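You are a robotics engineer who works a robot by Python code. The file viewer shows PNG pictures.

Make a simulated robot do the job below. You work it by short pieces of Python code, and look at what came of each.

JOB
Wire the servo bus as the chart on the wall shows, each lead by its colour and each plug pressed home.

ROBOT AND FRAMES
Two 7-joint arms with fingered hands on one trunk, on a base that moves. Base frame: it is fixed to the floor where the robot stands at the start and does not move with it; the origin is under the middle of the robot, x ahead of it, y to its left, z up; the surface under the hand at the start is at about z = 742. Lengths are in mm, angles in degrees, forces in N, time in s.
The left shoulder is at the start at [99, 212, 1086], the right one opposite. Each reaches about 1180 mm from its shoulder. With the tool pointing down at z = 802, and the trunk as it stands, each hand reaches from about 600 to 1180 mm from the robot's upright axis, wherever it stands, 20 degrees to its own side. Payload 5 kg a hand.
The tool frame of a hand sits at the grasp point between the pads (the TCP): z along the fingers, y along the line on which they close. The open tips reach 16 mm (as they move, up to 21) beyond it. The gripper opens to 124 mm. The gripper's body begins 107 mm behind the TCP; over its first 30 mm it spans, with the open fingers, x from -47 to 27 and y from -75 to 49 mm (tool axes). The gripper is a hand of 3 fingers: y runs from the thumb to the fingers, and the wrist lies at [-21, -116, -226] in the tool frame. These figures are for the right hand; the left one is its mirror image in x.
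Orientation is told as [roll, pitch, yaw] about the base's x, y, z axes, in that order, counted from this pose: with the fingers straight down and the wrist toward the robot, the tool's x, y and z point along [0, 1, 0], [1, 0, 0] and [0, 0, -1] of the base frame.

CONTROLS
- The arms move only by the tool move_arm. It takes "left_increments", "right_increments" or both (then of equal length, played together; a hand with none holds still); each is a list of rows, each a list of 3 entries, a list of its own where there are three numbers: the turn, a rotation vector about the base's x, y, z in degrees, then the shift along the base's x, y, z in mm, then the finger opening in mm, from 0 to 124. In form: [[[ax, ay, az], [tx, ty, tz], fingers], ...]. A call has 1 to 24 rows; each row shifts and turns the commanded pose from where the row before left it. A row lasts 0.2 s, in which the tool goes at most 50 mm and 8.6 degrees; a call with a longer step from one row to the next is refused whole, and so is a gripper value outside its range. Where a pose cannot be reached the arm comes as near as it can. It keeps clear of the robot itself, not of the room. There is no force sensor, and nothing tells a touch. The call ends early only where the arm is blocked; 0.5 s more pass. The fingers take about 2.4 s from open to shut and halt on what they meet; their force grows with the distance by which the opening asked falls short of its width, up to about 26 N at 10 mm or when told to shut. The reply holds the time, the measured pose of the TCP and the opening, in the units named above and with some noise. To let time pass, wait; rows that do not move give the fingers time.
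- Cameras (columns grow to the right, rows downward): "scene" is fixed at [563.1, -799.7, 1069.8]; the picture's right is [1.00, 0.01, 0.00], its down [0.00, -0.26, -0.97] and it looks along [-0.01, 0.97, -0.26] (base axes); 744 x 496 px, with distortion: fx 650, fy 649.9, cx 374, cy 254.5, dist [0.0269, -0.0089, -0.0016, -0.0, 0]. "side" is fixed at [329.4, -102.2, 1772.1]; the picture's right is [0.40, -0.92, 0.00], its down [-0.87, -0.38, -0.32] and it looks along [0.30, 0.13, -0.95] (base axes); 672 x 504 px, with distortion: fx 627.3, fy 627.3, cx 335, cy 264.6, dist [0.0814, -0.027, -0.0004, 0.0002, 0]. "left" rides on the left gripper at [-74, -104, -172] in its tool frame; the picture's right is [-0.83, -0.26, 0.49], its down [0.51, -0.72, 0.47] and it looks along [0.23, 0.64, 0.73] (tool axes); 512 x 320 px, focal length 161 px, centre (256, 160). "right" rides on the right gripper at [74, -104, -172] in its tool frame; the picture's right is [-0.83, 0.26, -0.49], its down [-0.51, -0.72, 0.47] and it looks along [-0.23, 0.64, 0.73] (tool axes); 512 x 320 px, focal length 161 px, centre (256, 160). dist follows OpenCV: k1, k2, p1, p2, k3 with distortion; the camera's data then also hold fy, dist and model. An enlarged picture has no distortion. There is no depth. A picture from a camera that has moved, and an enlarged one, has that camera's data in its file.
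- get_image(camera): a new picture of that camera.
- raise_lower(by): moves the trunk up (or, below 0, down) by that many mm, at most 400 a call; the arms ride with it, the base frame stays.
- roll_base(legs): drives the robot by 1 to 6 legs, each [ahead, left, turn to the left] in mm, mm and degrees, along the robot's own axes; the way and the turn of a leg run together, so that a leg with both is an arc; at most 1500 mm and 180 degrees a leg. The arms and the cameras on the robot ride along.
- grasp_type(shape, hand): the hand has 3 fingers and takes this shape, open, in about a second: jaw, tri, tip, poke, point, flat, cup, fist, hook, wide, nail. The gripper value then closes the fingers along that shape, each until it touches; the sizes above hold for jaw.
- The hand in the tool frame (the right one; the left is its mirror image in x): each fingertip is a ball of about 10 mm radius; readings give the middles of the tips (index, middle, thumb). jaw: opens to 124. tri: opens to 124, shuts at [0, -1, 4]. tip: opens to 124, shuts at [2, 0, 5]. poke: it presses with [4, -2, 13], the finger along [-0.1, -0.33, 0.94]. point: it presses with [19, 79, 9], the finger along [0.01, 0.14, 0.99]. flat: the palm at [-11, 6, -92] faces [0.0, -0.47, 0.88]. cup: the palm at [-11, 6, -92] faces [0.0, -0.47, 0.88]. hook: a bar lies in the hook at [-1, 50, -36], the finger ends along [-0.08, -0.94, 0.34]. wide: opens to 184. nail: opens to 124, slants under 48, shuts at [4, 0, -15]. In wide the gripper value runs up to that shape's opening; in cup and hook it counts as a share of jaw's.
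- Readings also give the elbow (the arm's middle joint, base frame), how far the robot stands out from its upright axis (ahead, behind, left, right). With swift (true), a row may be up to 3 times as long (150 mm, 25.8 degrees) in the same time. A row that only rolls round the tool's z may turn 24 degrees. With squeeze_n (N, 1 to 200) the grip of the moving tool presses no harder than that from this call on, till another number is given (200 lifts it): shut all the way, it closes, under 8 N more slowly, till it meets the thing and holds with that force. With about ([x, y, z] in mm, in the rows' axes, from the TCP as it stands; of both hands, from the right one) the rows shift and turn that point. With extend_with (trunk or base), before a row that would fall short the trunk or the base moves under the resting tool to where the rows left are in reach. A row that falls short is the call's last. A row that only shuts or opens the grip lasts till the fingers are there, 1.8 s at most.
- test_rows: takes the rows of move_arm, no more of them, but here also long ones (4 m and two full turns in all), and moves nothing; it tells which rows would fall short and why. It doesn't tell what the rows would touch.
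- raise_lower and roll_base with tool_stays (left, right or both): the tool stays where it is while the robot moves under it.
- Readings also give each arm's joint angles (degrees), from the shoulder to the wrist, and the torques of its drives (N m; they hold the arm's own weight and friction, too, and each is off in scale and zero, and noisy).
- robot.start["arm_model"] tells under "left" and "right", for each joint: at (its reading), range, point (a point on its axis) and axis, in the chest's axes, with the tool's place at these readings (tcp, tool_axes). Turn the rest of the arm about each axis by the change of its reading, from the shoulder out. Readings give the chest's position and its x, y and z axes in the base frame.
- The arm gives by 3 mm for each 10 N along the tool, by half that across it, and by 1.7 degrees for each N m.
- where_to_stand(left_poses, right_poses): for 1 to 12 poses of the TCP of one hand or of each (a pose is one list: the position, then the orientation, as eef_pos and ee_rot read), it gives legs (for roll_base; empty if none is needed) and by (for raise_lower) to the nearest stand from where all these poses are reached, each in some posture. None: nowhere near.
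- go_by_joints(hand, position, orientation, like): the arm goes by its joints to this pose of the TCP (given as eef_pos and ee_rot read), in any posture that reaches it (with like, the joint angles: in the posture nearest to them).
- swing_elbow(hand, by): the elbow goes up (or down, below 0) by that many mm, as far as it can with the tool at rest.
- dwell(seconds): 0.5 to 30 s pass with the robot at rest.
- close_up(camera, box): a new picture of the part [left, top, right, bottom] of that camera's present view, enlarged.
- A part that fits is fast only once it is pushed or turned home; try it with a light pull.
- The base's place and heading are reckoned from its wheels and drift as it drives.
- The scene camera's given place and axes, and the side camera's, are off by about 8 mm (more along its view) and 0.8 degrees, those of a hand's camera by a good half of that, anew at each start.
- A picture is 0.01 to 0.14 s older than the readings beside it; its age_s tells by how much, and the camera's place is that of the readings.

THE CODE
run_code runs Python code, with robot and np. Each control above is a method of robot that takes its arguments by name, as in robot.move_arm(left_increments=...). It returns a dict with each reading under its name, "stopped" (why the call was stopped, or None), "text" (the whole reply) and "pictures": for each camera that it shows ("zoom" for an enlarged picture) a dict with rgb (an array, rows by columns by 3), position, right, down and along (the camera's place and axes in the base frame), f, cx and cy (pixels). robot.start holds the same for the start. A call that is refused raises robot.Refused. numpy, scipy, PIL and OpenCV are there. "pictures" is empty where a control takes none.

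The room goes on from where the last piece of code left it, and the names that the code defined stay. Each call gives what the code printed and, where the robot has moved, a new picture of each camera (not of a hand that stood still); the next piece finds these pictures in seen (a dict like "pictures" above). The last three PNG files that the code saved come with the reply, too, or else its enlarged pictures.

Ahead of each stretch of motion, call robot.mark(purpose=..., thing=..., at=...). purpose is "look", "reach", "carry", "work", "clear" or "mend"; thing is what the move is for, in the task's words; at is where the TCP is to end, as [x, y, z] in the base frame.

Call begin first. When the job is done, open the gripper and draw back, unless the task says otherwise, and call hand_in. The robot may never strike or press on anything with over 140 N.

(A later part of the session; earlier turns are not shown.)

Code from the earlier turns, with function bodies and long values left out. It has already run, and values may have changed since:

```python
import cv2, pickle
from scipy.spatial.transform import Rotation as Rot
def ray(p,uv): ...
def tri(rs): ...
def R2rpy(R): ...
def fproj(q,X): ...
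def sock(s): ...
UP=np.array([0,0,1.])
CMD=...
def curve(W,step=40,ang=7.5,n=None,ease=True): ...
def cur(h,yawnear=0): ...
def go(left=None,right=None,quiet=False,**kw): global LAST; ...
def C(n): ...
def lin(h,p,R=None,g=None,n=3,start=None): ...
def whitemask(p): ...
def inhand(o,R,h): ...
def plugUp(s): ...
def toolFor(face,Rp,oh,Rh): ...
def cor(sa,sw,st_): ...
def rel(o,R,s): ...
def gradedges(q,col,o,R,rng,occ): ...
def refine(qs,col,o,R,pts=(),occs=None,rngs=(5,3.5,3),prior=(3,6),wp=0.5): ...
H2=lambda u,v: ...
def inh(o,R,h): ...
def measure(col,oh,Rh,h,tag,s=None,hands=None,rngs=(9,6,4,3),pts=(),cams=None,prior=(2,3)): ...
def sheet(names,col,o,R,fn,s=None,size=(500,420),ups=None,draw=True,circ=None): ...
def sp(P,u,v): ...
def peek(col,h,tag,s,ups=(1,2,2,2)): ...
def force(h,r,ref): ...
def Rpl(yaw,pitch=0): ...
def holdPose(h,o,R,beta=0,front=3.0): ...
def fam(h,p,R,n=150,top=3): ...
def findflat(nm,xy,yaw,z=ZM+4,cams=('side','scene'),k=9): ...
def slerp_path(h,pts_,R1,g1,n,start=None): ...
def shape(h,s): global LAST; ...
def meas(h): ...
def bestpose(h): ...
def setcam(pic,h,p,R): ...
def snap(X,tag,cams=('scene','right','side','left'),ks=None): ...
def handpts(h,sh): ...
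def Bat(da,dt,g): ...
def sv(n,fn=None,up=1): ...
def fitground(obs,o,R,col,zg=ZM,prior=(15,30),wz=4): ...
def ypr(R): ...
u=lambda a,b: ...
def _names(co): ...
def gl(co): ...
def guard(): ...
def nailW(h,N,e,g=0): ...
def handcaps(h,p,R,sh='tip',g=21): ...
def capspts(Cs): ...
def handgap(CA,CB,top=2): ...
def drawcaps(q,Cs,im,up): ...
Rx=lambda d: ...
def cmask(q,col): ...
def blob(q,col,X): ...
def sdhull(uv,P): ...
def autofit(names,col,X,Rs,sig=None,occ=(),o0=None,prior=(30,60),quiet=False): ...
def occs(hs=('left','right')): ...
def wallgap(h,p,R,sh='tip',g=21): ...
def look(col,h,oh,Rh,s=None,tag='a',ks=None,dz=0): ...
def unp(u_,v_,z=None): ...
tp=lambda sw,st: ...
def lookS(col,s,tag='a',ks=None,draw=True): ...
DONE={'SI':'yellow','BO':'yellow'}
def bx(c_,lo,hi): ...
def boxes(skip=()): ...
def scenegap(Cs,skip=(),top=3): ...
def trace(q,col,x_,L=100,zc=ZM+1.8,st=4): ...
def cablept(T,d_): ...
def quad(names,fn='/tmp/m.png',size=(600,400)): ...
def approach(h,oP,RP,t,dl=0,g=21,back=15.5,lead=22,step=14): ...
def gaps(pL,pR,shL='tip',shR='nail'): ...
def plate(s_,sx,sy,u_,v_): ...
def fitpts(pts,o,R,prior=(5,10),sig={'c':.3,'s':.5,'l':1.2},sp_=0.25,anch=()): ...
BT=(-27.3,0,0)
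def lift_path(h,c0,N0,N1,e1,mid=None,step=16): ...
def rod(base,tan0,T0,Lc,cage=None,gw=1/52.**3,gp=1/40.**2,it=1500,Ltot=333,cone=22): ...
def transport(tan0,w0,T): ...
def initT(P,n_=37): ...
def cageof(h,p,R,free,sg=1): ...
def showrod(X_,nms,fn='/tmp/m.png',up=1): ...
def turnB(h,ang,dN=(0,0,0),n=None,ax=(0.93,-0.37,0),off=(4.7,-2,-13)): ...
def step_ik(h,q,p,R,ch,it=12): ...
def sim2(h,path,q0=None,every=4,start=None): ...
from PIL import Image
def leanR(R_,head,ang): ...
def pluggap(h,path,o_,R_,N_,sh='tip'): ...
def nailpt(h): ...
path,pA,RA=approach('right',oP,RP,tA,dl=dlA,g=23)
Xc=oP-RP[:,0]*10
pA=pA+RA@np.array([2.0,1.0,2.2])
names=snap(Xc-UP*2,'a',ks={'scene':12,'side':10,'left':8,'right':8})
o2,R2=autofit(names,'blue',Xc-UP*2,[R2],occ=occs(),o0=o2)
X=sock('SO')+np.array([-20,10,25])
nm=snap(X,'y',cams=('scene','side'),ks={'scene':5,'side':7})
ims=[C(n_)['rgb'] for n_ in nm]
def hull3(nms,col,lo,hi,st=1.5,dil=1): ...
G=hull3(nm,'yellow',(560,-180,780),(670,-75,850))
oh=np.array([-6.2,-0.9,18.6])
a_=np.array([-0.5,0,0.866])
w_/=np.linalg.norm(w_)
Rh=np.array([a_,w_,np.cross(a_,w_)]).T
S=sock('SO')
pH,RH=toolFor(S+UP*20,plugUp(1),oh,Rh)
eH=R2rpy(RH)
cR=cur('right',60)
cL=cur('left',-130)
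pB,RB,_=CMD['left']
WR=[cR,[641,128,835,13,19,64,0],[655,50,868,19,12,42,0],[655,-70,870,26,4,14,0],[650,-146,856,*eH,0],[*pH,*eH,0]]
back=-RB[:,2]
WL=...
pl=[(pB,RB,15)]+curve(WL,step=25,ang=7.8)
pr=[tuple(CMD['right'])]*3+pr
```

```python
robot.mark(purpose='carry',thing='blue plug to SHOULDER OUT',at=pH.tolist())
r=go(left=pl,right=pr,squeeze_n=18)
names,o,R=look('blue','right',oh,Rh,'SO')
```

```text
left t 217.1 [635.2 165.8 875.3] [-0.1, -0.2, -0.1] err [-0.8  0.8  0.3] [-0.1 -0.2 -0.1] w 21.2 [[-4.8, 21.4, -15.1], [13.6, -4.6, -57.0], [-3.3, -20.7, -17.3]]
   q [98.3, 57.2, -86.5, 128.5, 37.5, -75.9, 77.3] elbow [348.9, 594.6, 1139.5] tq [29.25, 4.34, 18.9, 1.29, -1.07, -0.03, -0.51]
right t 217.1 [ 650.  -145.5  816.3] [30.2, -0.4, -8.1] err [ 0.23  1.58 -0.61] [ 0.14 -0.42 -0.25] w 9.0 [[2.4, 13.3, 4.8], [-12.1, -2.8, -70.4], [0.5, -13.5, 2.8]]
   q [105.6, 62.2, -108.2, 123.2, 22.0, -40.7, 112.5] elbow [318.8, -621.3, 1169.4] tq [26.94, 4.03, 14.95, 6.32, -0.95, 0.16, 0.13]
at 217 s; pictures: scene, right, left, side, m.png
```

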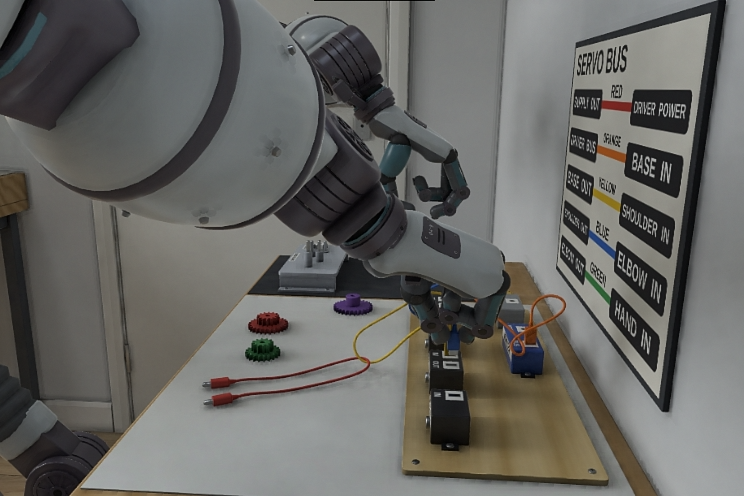

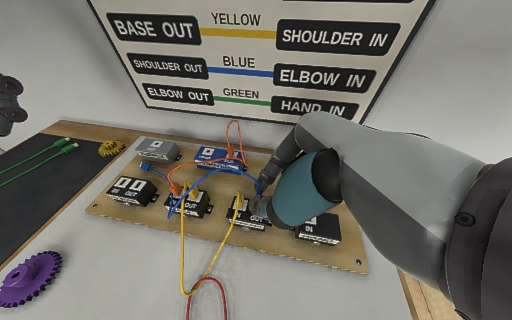

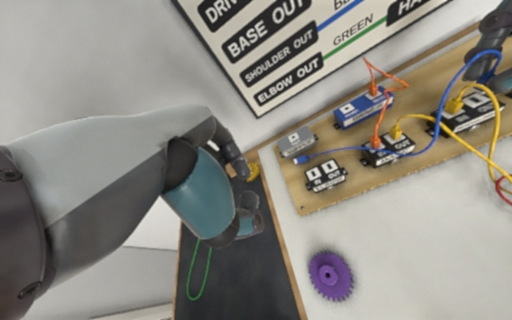

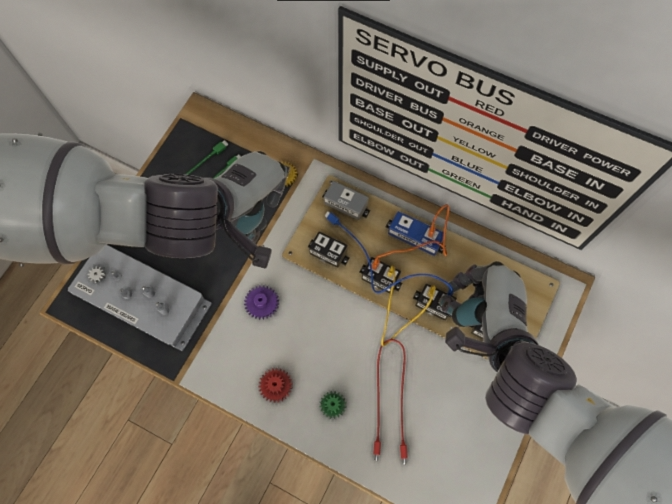

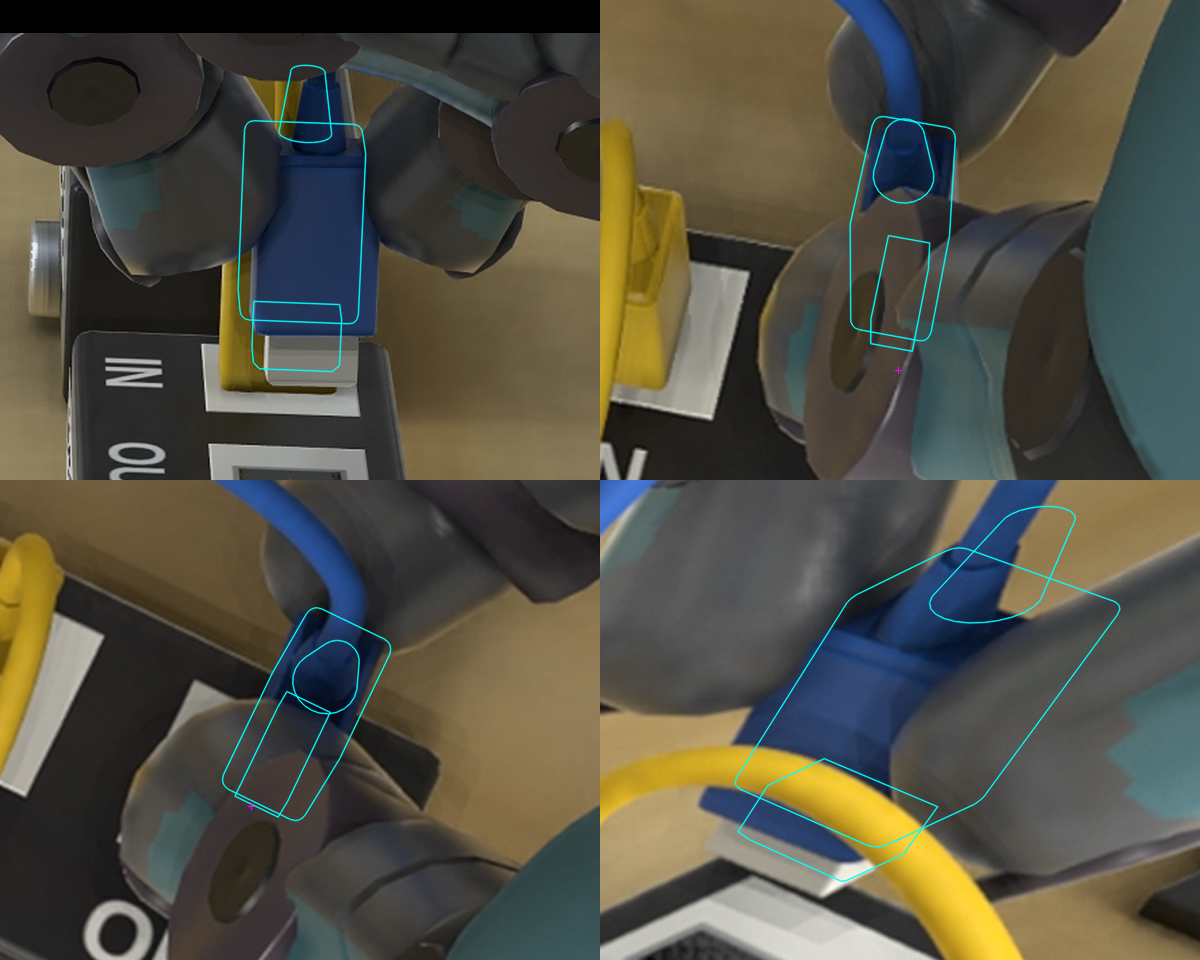

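```python
names=snap(S+UP*14,'a',cams=('scene','left','side','right'),ks={'scene':10,'left':6,'side':10,'right':7})
sheet(names,'blue',S+UP*8,R,'/tmp/m.png','SO',size=(700,600),ups=(1.0,1,2,2),draw=False) if False else None
sheet(names,'blue',S+UP*8,R,'/tmp/m.png','SO',size=(700,600),ups=(1,2,2,2),draw=False)
```

```text
at 217 s; pictures: m.png
```

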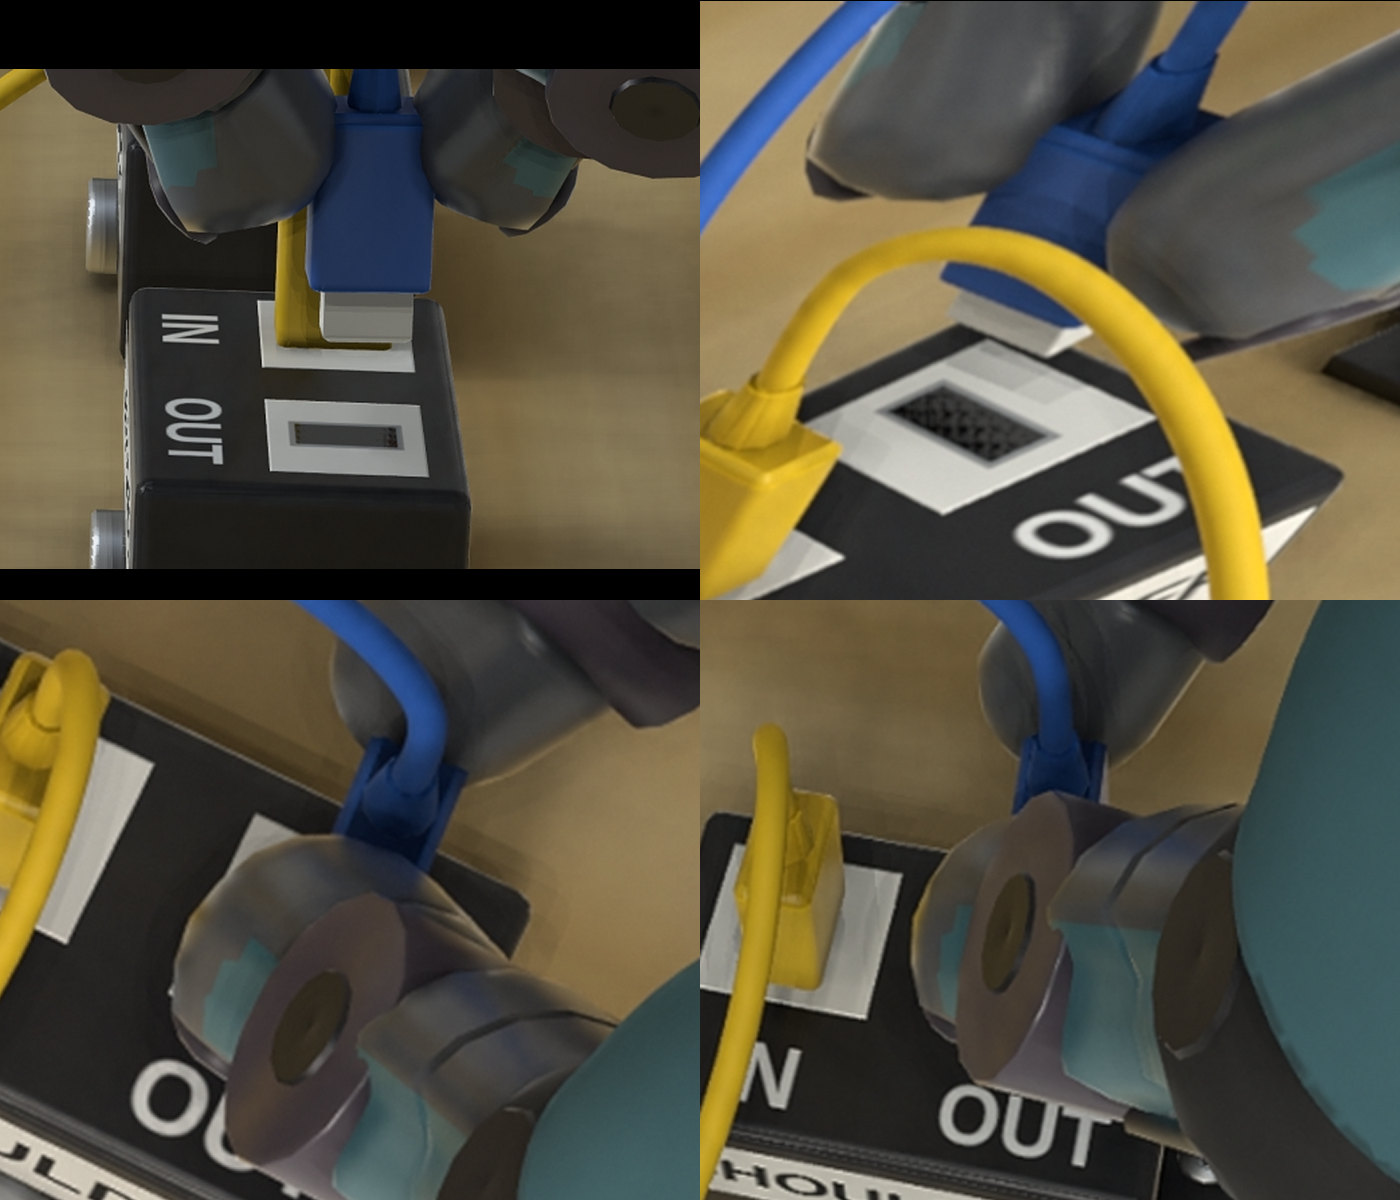

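```python
pts=[sp(cor(1,-1,1),311,288),sp(cor(1,1,1),429,290),sp(cor(-1,1,1),420,124),sp(tp(-1,1),328,338),sp(tp(1,1),410,340),
 sp(cor(1,1,-1),946,274),sp(cor(1,-1,-1),1068,323),sp(cor(-1,1,-1),1045,143),sp(tp(1,-1),952,311),sp(tp(-1,-1),1046,352),
 sp(cor(-1,1,-1),376,742),sp(cor(-1,1,1),462,772),sp(cor(-1,1,-1),1029,740),sp(cor(-1,1,1),1102,746)]
an=[plate('SO',-1,1,265,400),plate('SO',1,1,421,403),plate('SO',1,-1,429,477),plate('SO',-1,-1,270,471),
 plate('SO',-1,1,942,514),plate('SO',1,-1,985,340),plate('SO',-1,-1,1155,415),
 plate('SO',1,1,257,815),plate('SI',1,-1,155,765),plate('SI',-1,-1,66,945),plate('SI',1,-1,902,874),plate('SI',-1,-1,866,1019)]
o1,R1=fitpts(pts,o,R,anch=an); rel(o1,R1,'SO'); oh1,Rh1=inhand(o1,R1,'right')
```

```text
res mm [ 0.3  0.5 -0.5 -0.2 -0.1 -1.2  0.1  0.9  0.   0.3  0.2 -0.2  0.5  0.6  0.  -1.7  0.1  0.3 -0.4  0.3  0.  -0.4  0.1  0.  -0.3 -0.3 -0.1 -0.2  0.1 -0.1 -0.2
  0.2 -0.1 -0.2  0.2 -0.2 -0.  -0.4 -0.  -0.1 -0.3  0.1  0.1  0.2 -0.3  0.1 -0.  -0.1  0.2  0.4  0.1  0.1] shifts [ 0.2 -0.1 -1.   0.9  0.1  0.2  0.8  0.8] sd [0.1 0.2 0.2 0.6 0.5 1.4]
tip-socket [ 1.8  -1.26 12.15] axis [ 0.07 -0.07 -1.  ] tilt deg [ 3.91 -4.07] yaw 2.9
in hand: face [-7.62  0.53 19.61] axis [-0.55  0.07  0.83] w [0.14 0.99 0.  ] t_eff 56.2
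at 217 s; pictures: none, as the robot has not moved
```

```python
pts2=[p_ for i_,p_ in enumerate(pts) if i_ not in (2,7)]+[sp((-20.3,0,3.7),376,121),sp(BT,1187,62),sp(BT,419,776),sp(BT,1056,742)]
o1,R1=fitpts(pts2,o,R,anch=an); rel(o1,R1,'SO'); oh1,Rh1=inhand(o1,R1,'right')
```

```text
res mm [ 0.5  0.1 -0.3 -0.  -0.   0.5 -0.1  0.3 -0.1 -0.2  0.4  0.2  0.1  0.4 -0.2  0.2  0.4 -1.2  0.5 -0.8 -0.1 -1.2  0.1 -1.1 -0.2 -1.   0.1 -0.3 -1.1  0.6 -0.4
  0.4  0.2 -0.1 -0.2  0.2 -0.  -0.2  0.2 -0.2  0.  -0.4  0.  -0.1 -0.2  0.1  0.1  0.3 -0.3  0.1 -0.1 -0.1  0.1  0.4  0.1  0.1] shifts [ 0.2 -0.1 -0.9  0.8  0.1  0.3  0.7  0.8] sd [0.1 0.2 0.2 0.5 0.4 1.2]
tip-socket [ 1.65 -1.15 12.24] axis [ 0.02 -0.07 -1.  ] tilt deg [ 1.2  -3.85] yaw 2.6
in hand: face [-7.47  0.67 19.56] axis [-0.56  0.03  0.83] w [0.11 0.99 0.04] t_eff 56.2
at 217 s; pictures: none, as the robot has not moved
```

```python
oh,Rh=oh1,Rh1
p,Rt=toolFor(S+UP*8.6,plugUp(1),oh,Rh); print(p,R2rpy(Rt))
robot.mark(purpose='carry',thing='blue plug to SHOULDER OUT',at=p.tolist())
r=go(right=lin('right',p,Rt,n=3),squeeze_n=26); ref=r['right_joint torques']
names=snap(S+UP*8,'a',cams=('scene','left'),ks={'scene':14,'left':8})
sheet(names,'blue',S-UP*1,plugUp(1),'/tmp/m.png','SO',size=(700,600),ups=(2,2),draw=False)
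```

```text
[ 648.44 -147.62  806.73] [ 33.76   1.46 -10.35]
right t 218.2 [ 649.2 -147.9  805.9] [33.9, 1.1, -10.3] err [ 0.76 -0.28 -0.83] [ 0.07 -0.38  0.05] w 8.3 [[6.0, 12.8, 5.2], [-12.1, -2.8, -70.4], [0.5, -13.5, 2.8]]
   q [102.2, 63.1, -106.4, 122.3, 19.6, -38.2, 116.9] elbow [307.9, -623.6, 1151.3] tq [26.55, 4.98, 15.26, 6.68, -1.01, 0.43, 0.1]
at 219 s; pictures: scene, right, side, m.png
```

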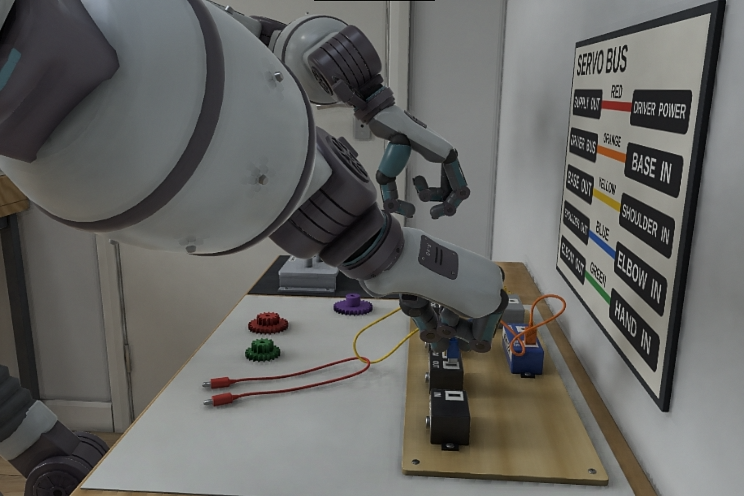

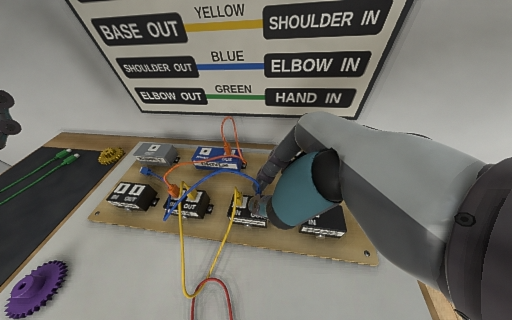

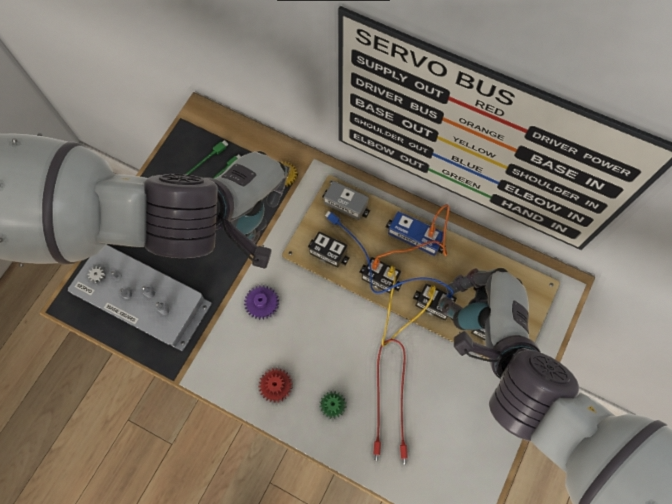

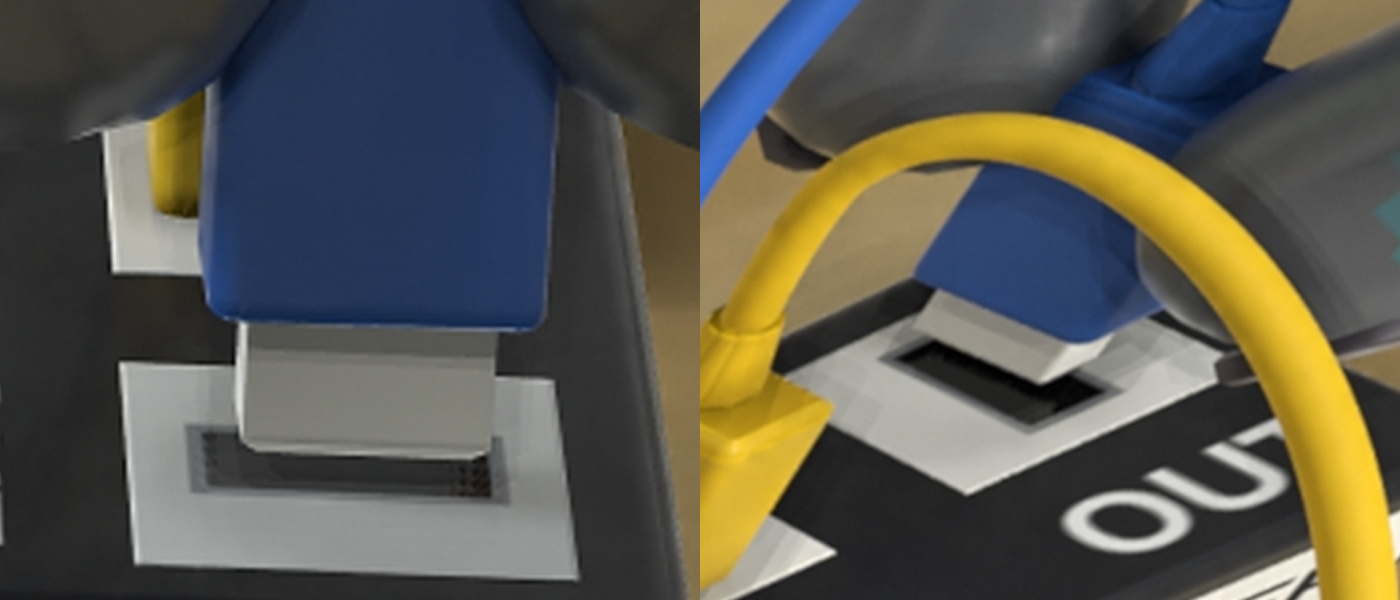

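```python
pts=[sp(cor(1,-1,1),215,312),sp(cor(1,1,1),540,323),sp(tp(-1,1),252,444),sp(tp(1,1),485,451),
 sp(cor(1,1,-1),918,274),sp(cor(1,-1,-1),1088,338),sp(tp(1,-1),915,328),sp(tp(-1,-1),1040,380),sp(BT,1250,0)]
an=[plate('SO',-1,1,120,363),plate('SO',1,1,555,380),plate('SO',1,-1,579,580),plate('SO',-1,-1,135,563),
 plate('SO',-1,1,967,493),plate('SI',-1,-1,836,552)]
o1,R1=fitpts(pts[:-1],S+UP*8.6,plugUp(1),anch=an,prior=(5,3)); rel(o1,R1,'SO'); oh1,Rh1=inhand(o1,R1,'right')
```

```text
res mm [ 0.7 -0.1  0.  -0.2  0.2  0.  -0.   0.   0.2 -0.1 -0.1  0.   0.4  0.5 -0.   0.3 -0.   0.1 -0.3  0.1 -0.2 -0.  -0.  -0.1  0.  -0.4 -0.5 -0.2] shifts [-0.   0.1 -0.9  0.6] sd [0.2 0.2 0.2 1.6 1.  1.2]
tip-socket [ 0.77 -0.33  2.12] axis [-0.02  0.07 -1.  ] tilt deg [-1.13  3.77] yaw 3.4
in hand: face [-8.1   1.65 19.35] axis [-0.5  -0.    0.86] w [0.15 0.99 0.09] t_eff 59.9
at 219 s; pictures: none, as the robot has not moved
```

```python
def corrected(h,o1,R1,s,sU=1,ftilt=0.5,fyaw=0.8,Lt=6.3):
    "tool pose at flush, turned about the tip by a share of the fitted error"
    p0,Rt,_=CMD[h]; tip=o1+R1[:,0]*Lt; rv=Rot.from_matrix(plugUp(sU)@R1.T).as_rotvec()*[ftilt,ftilt,fyaw]; dR=Rot.from_rotvec(rv).as_matrix()
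    return sock(s)-UP*Lt+dR@(p0-tip),dR@Rt
pf,Rt=corrected('right',o1,R1,'SO',1); print(pf,R2rpy(Rt))
robot.mark(purpose='work',thing='press blue plug into SHOULDER OUT',at=pf.tolist())
r=go(right=[(pf+UP*7.5,Rt,0),(pf+UP*4.5,Rt,0),(pf+UP*1.5,Rt,0)],squeeze_n=26); print(force('right',r,ref))
names=snap(S+UP*8,'a',cams=('scene','left'),ks={'scene':14,'left':8})
sheet(names,'blue',S-UP*1,plugUp(1),'/tmp/m.png','SO',size=(700,600),ups=(2,2),draw=False)
```

```text
[ 647.33 -146.24  798.41] [ 31.95   0.69 -13.11]
right t 220.0 [ 647.2 -145.6  802.3] [31.9, 0.7, -13.2] err [-0.13  0.64  2.39] [-0.05  0.02 -0.08] w 8.4 [[6.0, 12.8, 5.2], [-12.1, -2.8, -70.4], [0.9, -12.7, 3.1]]
   q [101.0, 61.9, -105.5, 123.4, 17.8, -43.9, 119.2] elbow [313.0, -618.5, 1151.7] tq [24.79, 5.78, 12.58, 6.35, -0.75, -0.04, -0.1]
[1.76 1.42 2.51]
at 220 s; pictures: scene, right, side, m.png
```

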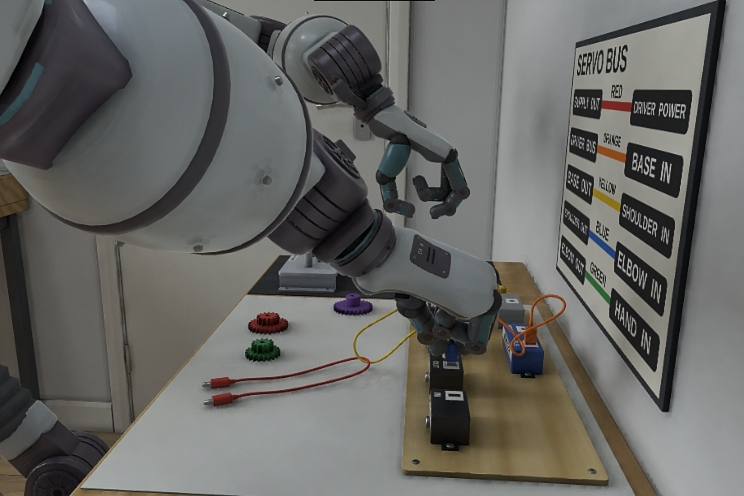

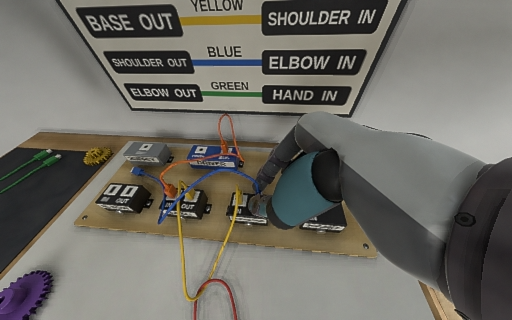

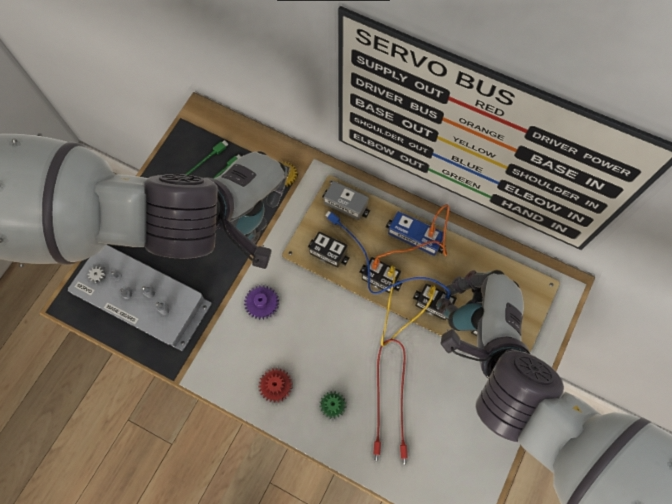

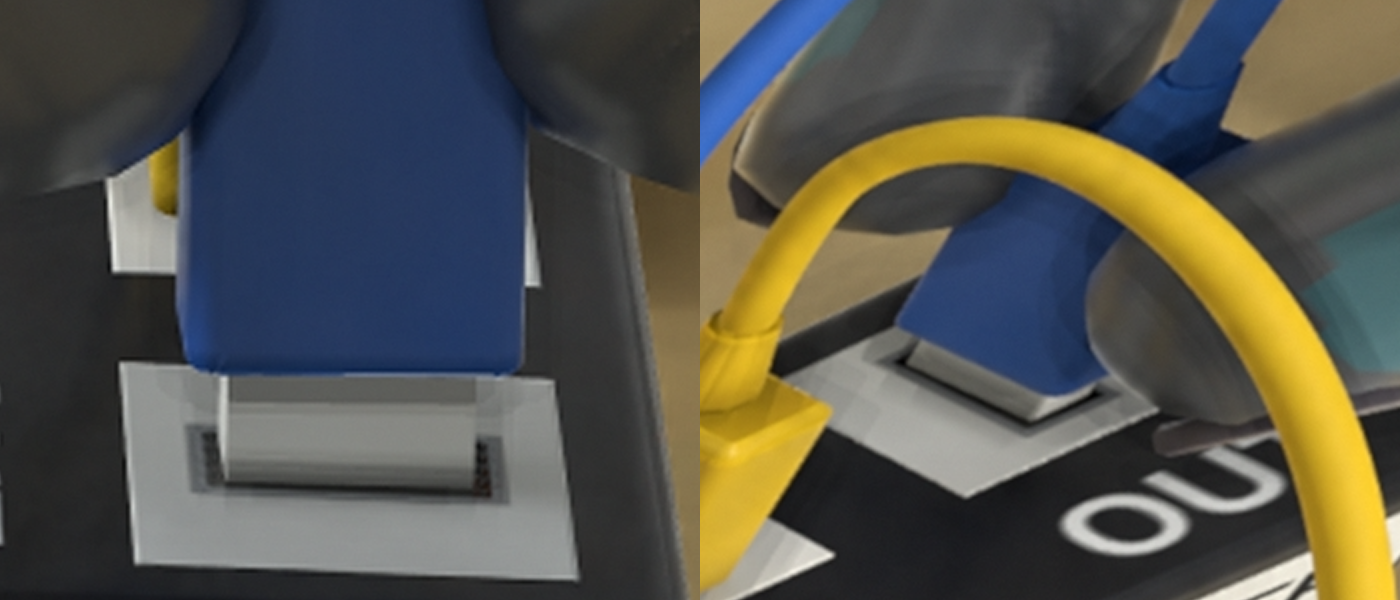

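```python
robot.mark(purpose='work',thing='press blue plug home in SHOULDER OUT',at=pf.tolist())
d=np.array([0.7,-0.8,0])
r=go(right=[(pf-UP*2+d*.6,Rt,0),(pf-UP*5.5+d,Rt,0),(pf-UP*9+d*1.3,Rt,0)],squeeze_n=26); print(force('right',r,ref))
names=snap(S+UP*8,'a',cams=('scene','left'),ks={'scene':14,'left':8})
sheet(names,'blue',S-UP*1,plugUp(1),'/tmp/m.png','SO',size=(700,600),ups=(2,2),draw=False)
```

```text
right t 221.0 [ 649.2 -147.8  795. ] [32.2, 0.5, -13.3] err [ 0.96 -0.52  5.59] [ 0.2  -0.25 -0.19] w 8.5 [[5.3, 13.1, 4.9], [-12.1, -2.8, -70.4], [3.9, -14.7, 3.4]]
   q [99.9, 61.8, -105.0, 122.7, 16.5, -43.2, 119.6] elbow [312.9, -616.3, 1142.8] tq [20.55, 4.82, 9.22, 5.58, -0.09, -0.54, -0.2]
[ 1.5  -0.22  9.7 ]
at 221 s; pictures: scene, right, side, m.png
```

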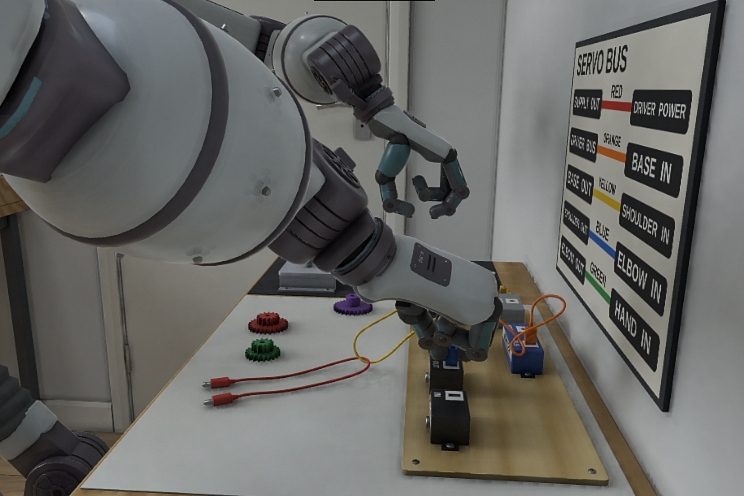

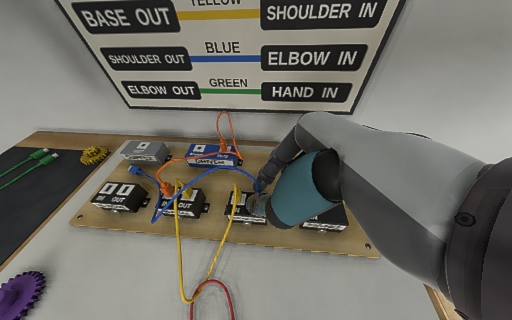

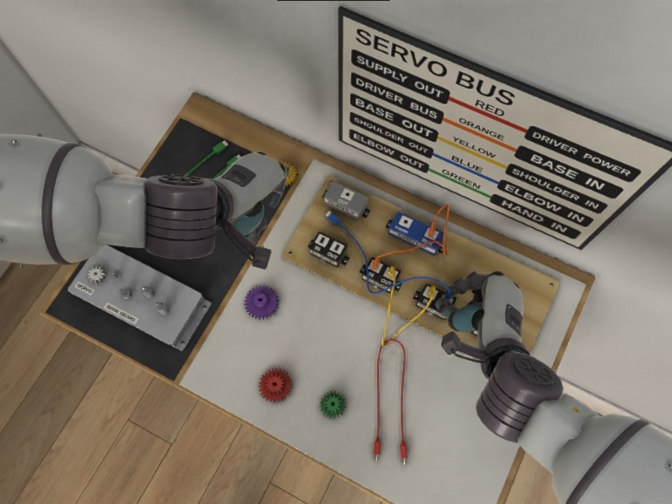

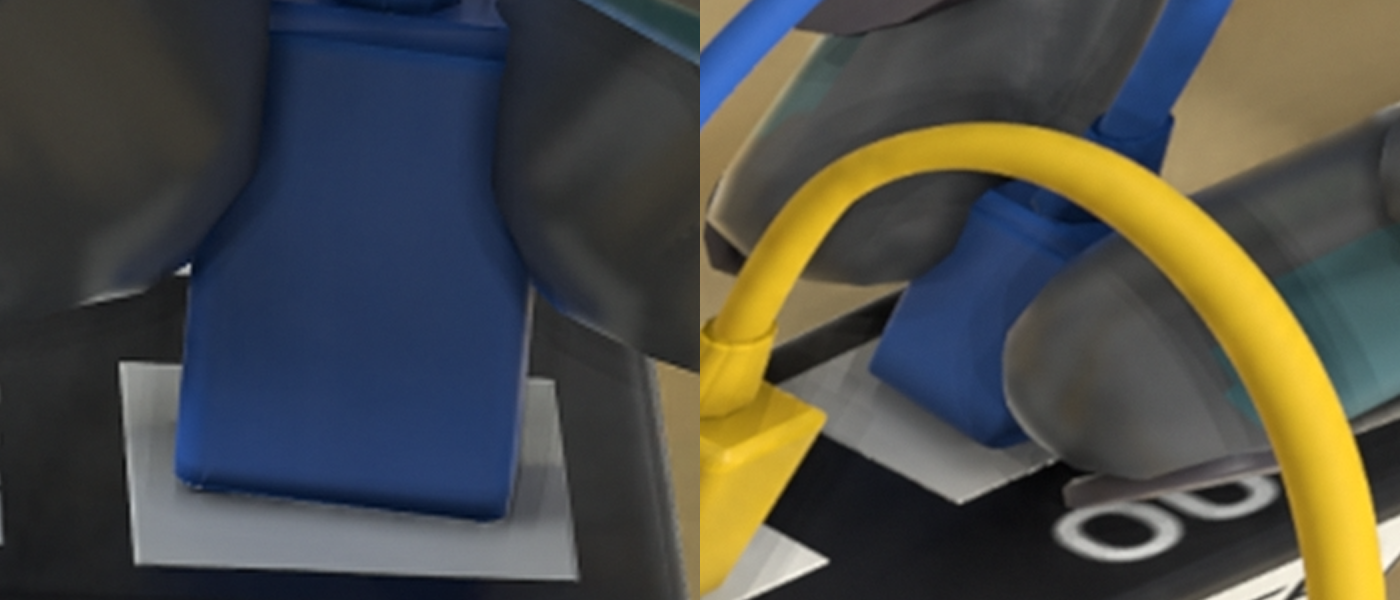

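```python
d=np.array([-0.8,-0.8,0])
r=go(right=[(pf-UP*11+d,Rt,0),(pf-UP*12+d,Rt,0)],squeeze_n=26); print(force('right',r,ref))
n1=snap(S+UP*8,'b',cams=('scene',),ks={'scene':14})
pp=pf+np.array([0.3,-0.5,1.2])
robot.mark(purpose='work',thing='light pull on blue plug in SHOULDER OUT',at=pp.tolist())
r=go(right=[(pp-UP*5,Rt,0),(pp,Rt,0)],squeeze_n=26); print(force('right',r,ref))
names=snap(S+UP*8,'a',cams=('scene','left'),ks={'scene':14,'left':8})
sheet(n1+names,'blue',S-UP*1,plugUp(1),'/tmp/m.png','SO',size=(700,600),ups=(2,2,2),draw=False)
```

```text
right t 221.6 [ 648.3 -147.5  795.2] [32.3, 0.3, -13.3] err [ 1.77 -0.46  8.79] [ 0.25 -0.46 -0.19] w 8.9 [[5.3, 13.1, 4.9], [-12.1, -2.8, -70.4], [3.9, -12.5, 2.9]]
   q [99.5, 62.0, -104.9, 122.7, 16.0, -43.2, 119.8] elbow [314.2, -619.5, 1144.8] tq [17.8, 6.7, 6.08, 5.06, 0.42, -0.7, -0.43]
[ 4.77  2.65 12.22]
right t 222.4 [ 648.6 -145.6  797.4] [32.0, 0.6, -13.2] err [ 0.97  1.14 -2.21] [ 0.03 -0.1  -0.09] w 8.2 [[5.3, 13.1, 4.9], [-12.1, -2.8, -70.4], [2.3, -12.7, 3.1]]
   q [101.1, 62.0, -105.9, 123.3, 17.1, -43.7, 119.7] elbow [313.3, -619.7, 1145.6] tq [28.65, 5.52, 16.29, 9.0, -1.11, 0.76, 0.21]
[ 4.02  1.47 -6.  ]
at 222 s; pictures: scene, side, m.png
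```

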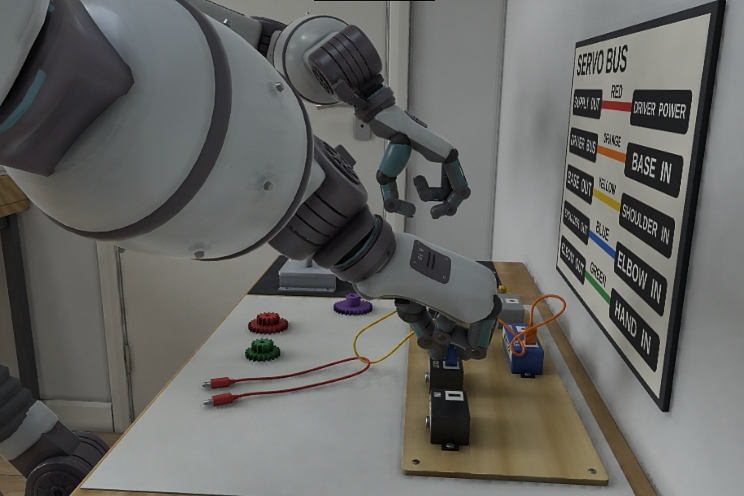

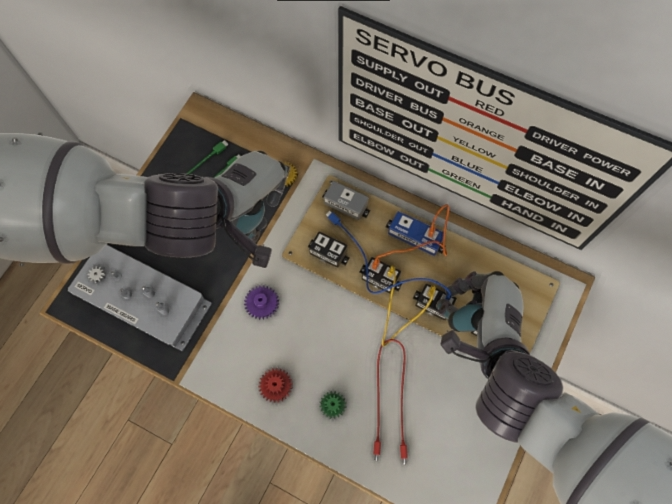

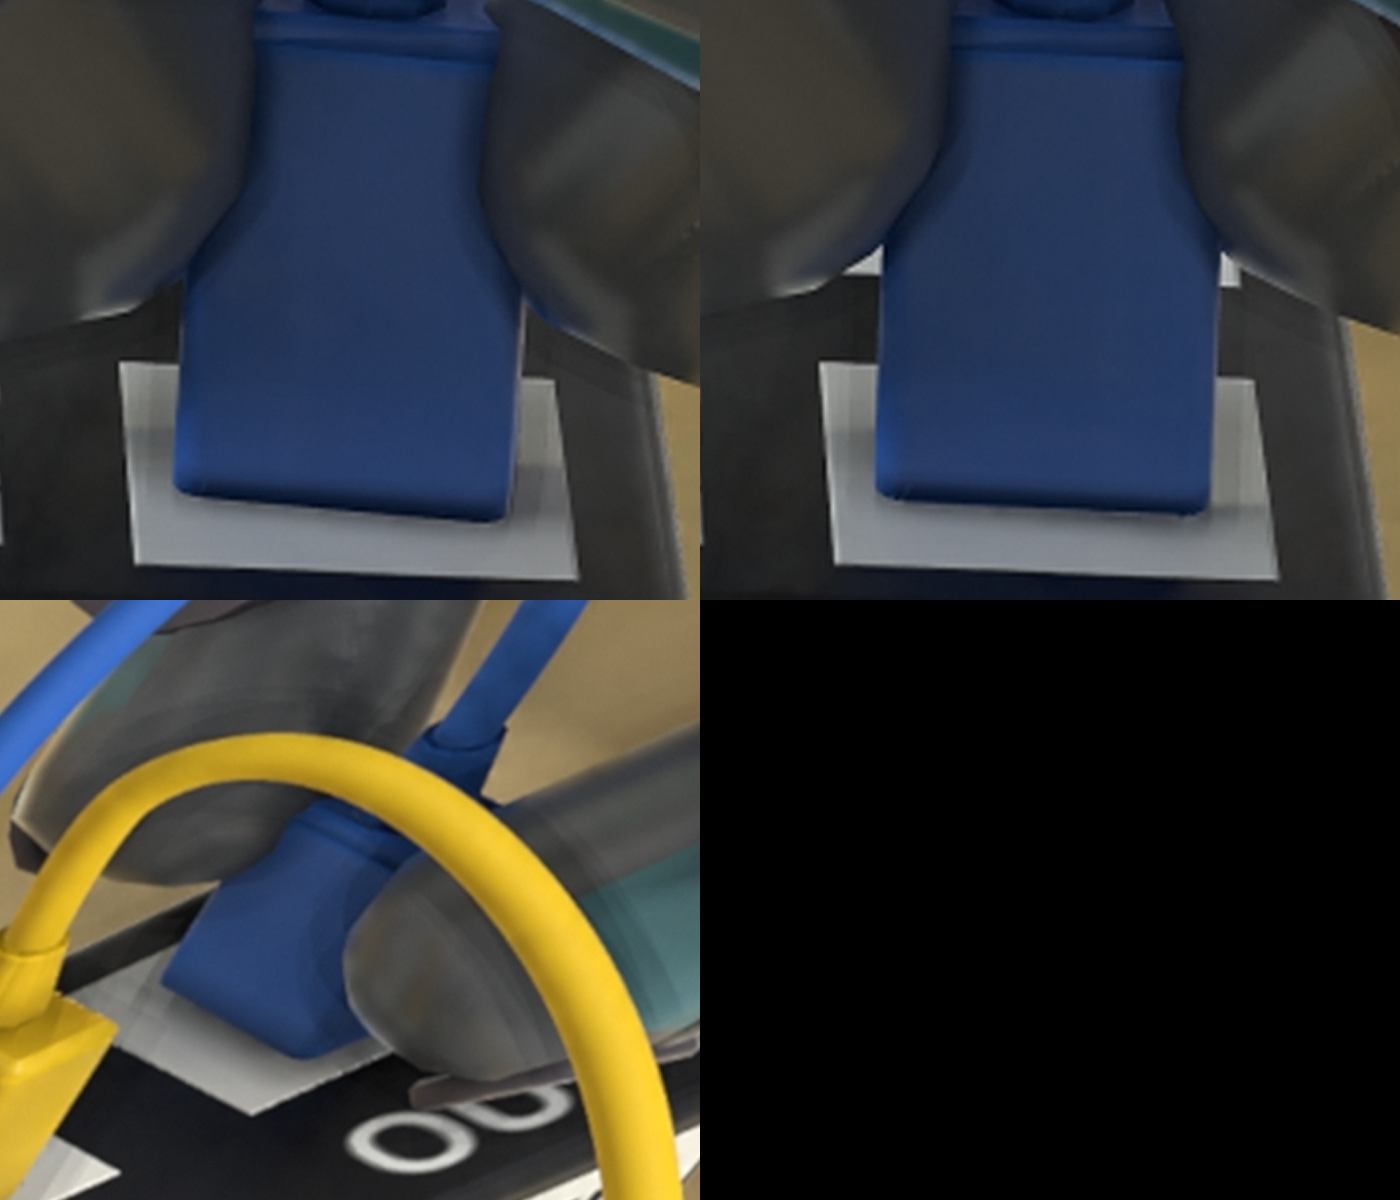

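```python
DONE['SO']='blue'
X=np.array([675,10,780.])
nm=snap(X,'b',cams=('side','left','right'),ks={'side':4.5,'left':2.6,'right':3})
quad(nm,size=(700,500))
```

```text
at 222 s; pictures: m.png
```

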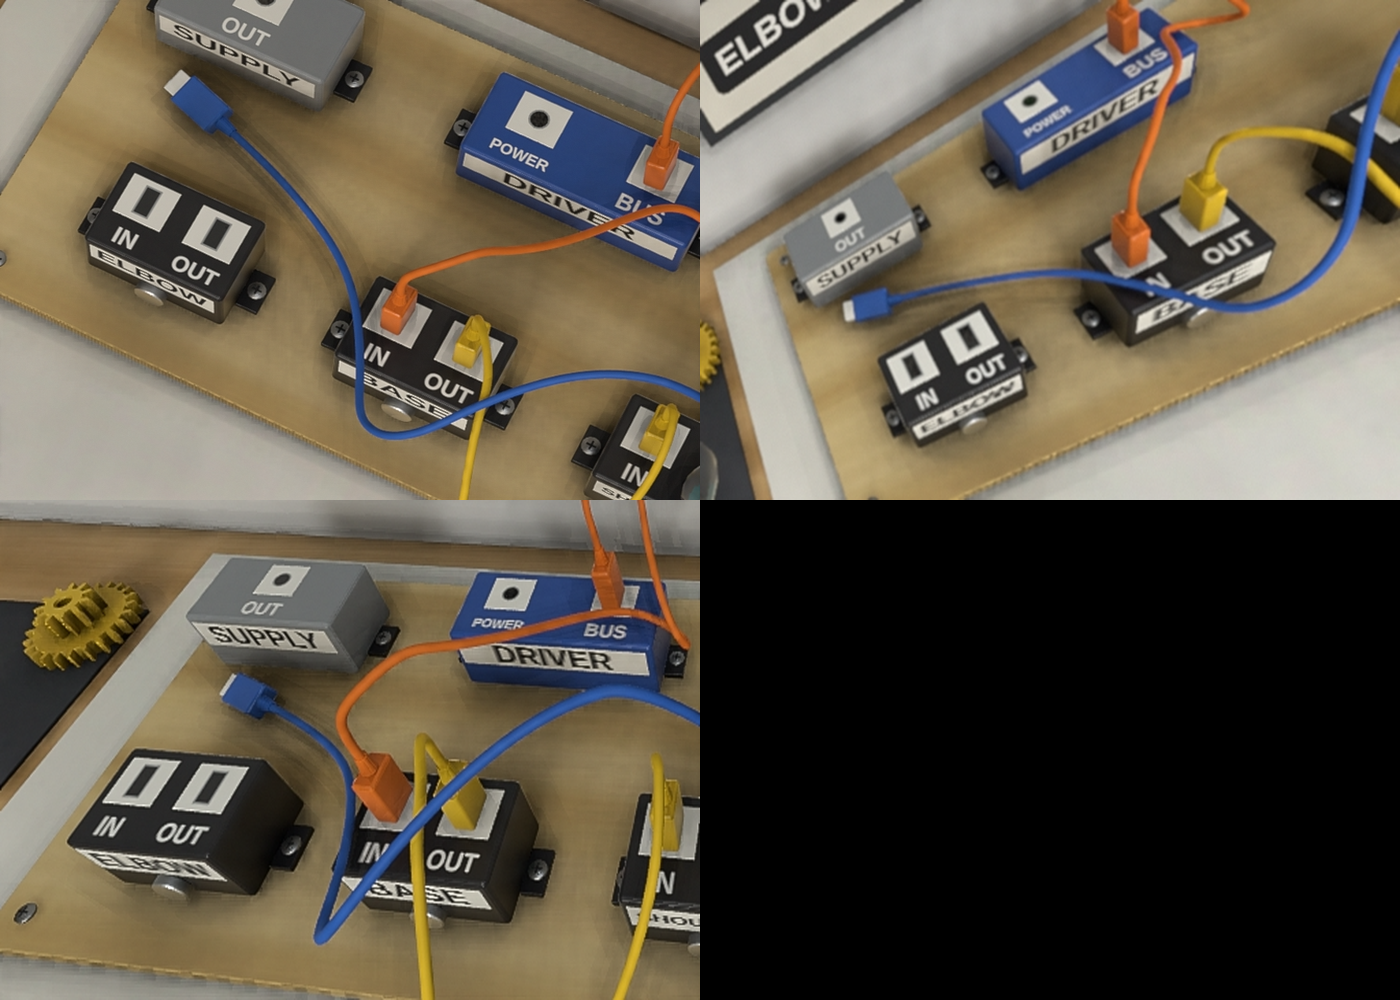

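```python
G=hull3(nm,'blue',(590,-130,745),(728,110,860),st=1.2,dil=5)
print(len(G))
def chain(G,p0,d0,n=60,st=6,rad=6):
    P=[np.array(p0,float)]; d=np.array(d0,float)/np.linalg.norm(d0)
    for i in range(n):
        c=P[-1]+d*st; rel_=G-c; al=rel_@d; sel=(abs(al)<2)&(np.linalg.norm(rel_-al[:,None]*d,axis=1)<rad)
        if sel.sum()>0: c=c+(rel_[sel]-al[sel,None]*d).mean(0)
        elif i>2 and np.linalg.norm(G-c,axis=1).min()>10: break
        P.append(c); d=P[-1]-P[max(len(P)-3,0)]; d/=np.linalg.norm(d)
    return np.array(P)
Xp=tri([ray(C(nm[0]),np.array([200*672/700,103*506/500])),ray(C(nm[1]),np.array([(872-700)*C(nm[1])['rgb'].shape[1]/700,304*C(nm[1])['rgb'].shape[0]/500]))])[0]; print(Xp)
n2=snap(Xp,'a',cams=('side','left','right'),ks={'side':10,'left':8,'right':8})
oB,RBp=autofit(n2,'blue',Xp,[Rpl(70,15)@Rx(a_) for a_ in (-40,0,40)])
sheet(n2,'blue',oB,RBp,'/tmp/m.png',None,size=(500,400),ups=(1,1,1))
CH=chain(G,oB-RBp[:,0]*27,-RBp[:,0]); sCH=27+np.r_[0,np.cumsum(np.linalg.norm(np.diff(CH,axis=0),axis=1))]
print(np.c_[sCH,CH][::2].round(0))
```

```text
51955
[719.75  87.84 751.29]
fit [724.87  97.43 748.1 ] [ 66.4   3.3 -21.3] cost [np.float64(17.1), np.float64(21.8), np.float64(56.8)] n [('s_a', 92), ('l_a', 83), ('r_a', 79)] shifts [ 0.2  0.2 -0.  -0.1 -5.6 -1.5] sd [1.1 0.7 2.3 2.8 1.4 1.7]
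[[ 27. 714.  73. 750.]
 [ 39. 709.  62. 750.]
 [ 51. 704.  51. 751.]
 [ 63. 697.  41. 752.]
 [ 75. 690.  32. 756.]
 [ 87. 683.  24. 762.]
 [ 99. 676.  17. 769.]
 [112. 668.  11. 776.]
 [124. 659.   3. 779.]
 [136. 649.  -2. 782.]
 [148. 639.  -7. 785.]
 [160. 628. -13. 788.]
 [172. 617. -17. 790.]
 [185. 609. -23. 799.]
 [198. 605. -28. 809.]
 [210. 604. -35. 819.]
 [222. 607. -42. 829.]
 [235. 614. -49. 837.]
 [248. 623. -59. 837.]
 [260. 631. -67. 836.]
 [273. 639. -77. 838.]
 [285. 646. -87. 836.]
 [297. 653. -96. 834.]]
at 222 s; pictures: m.png
```

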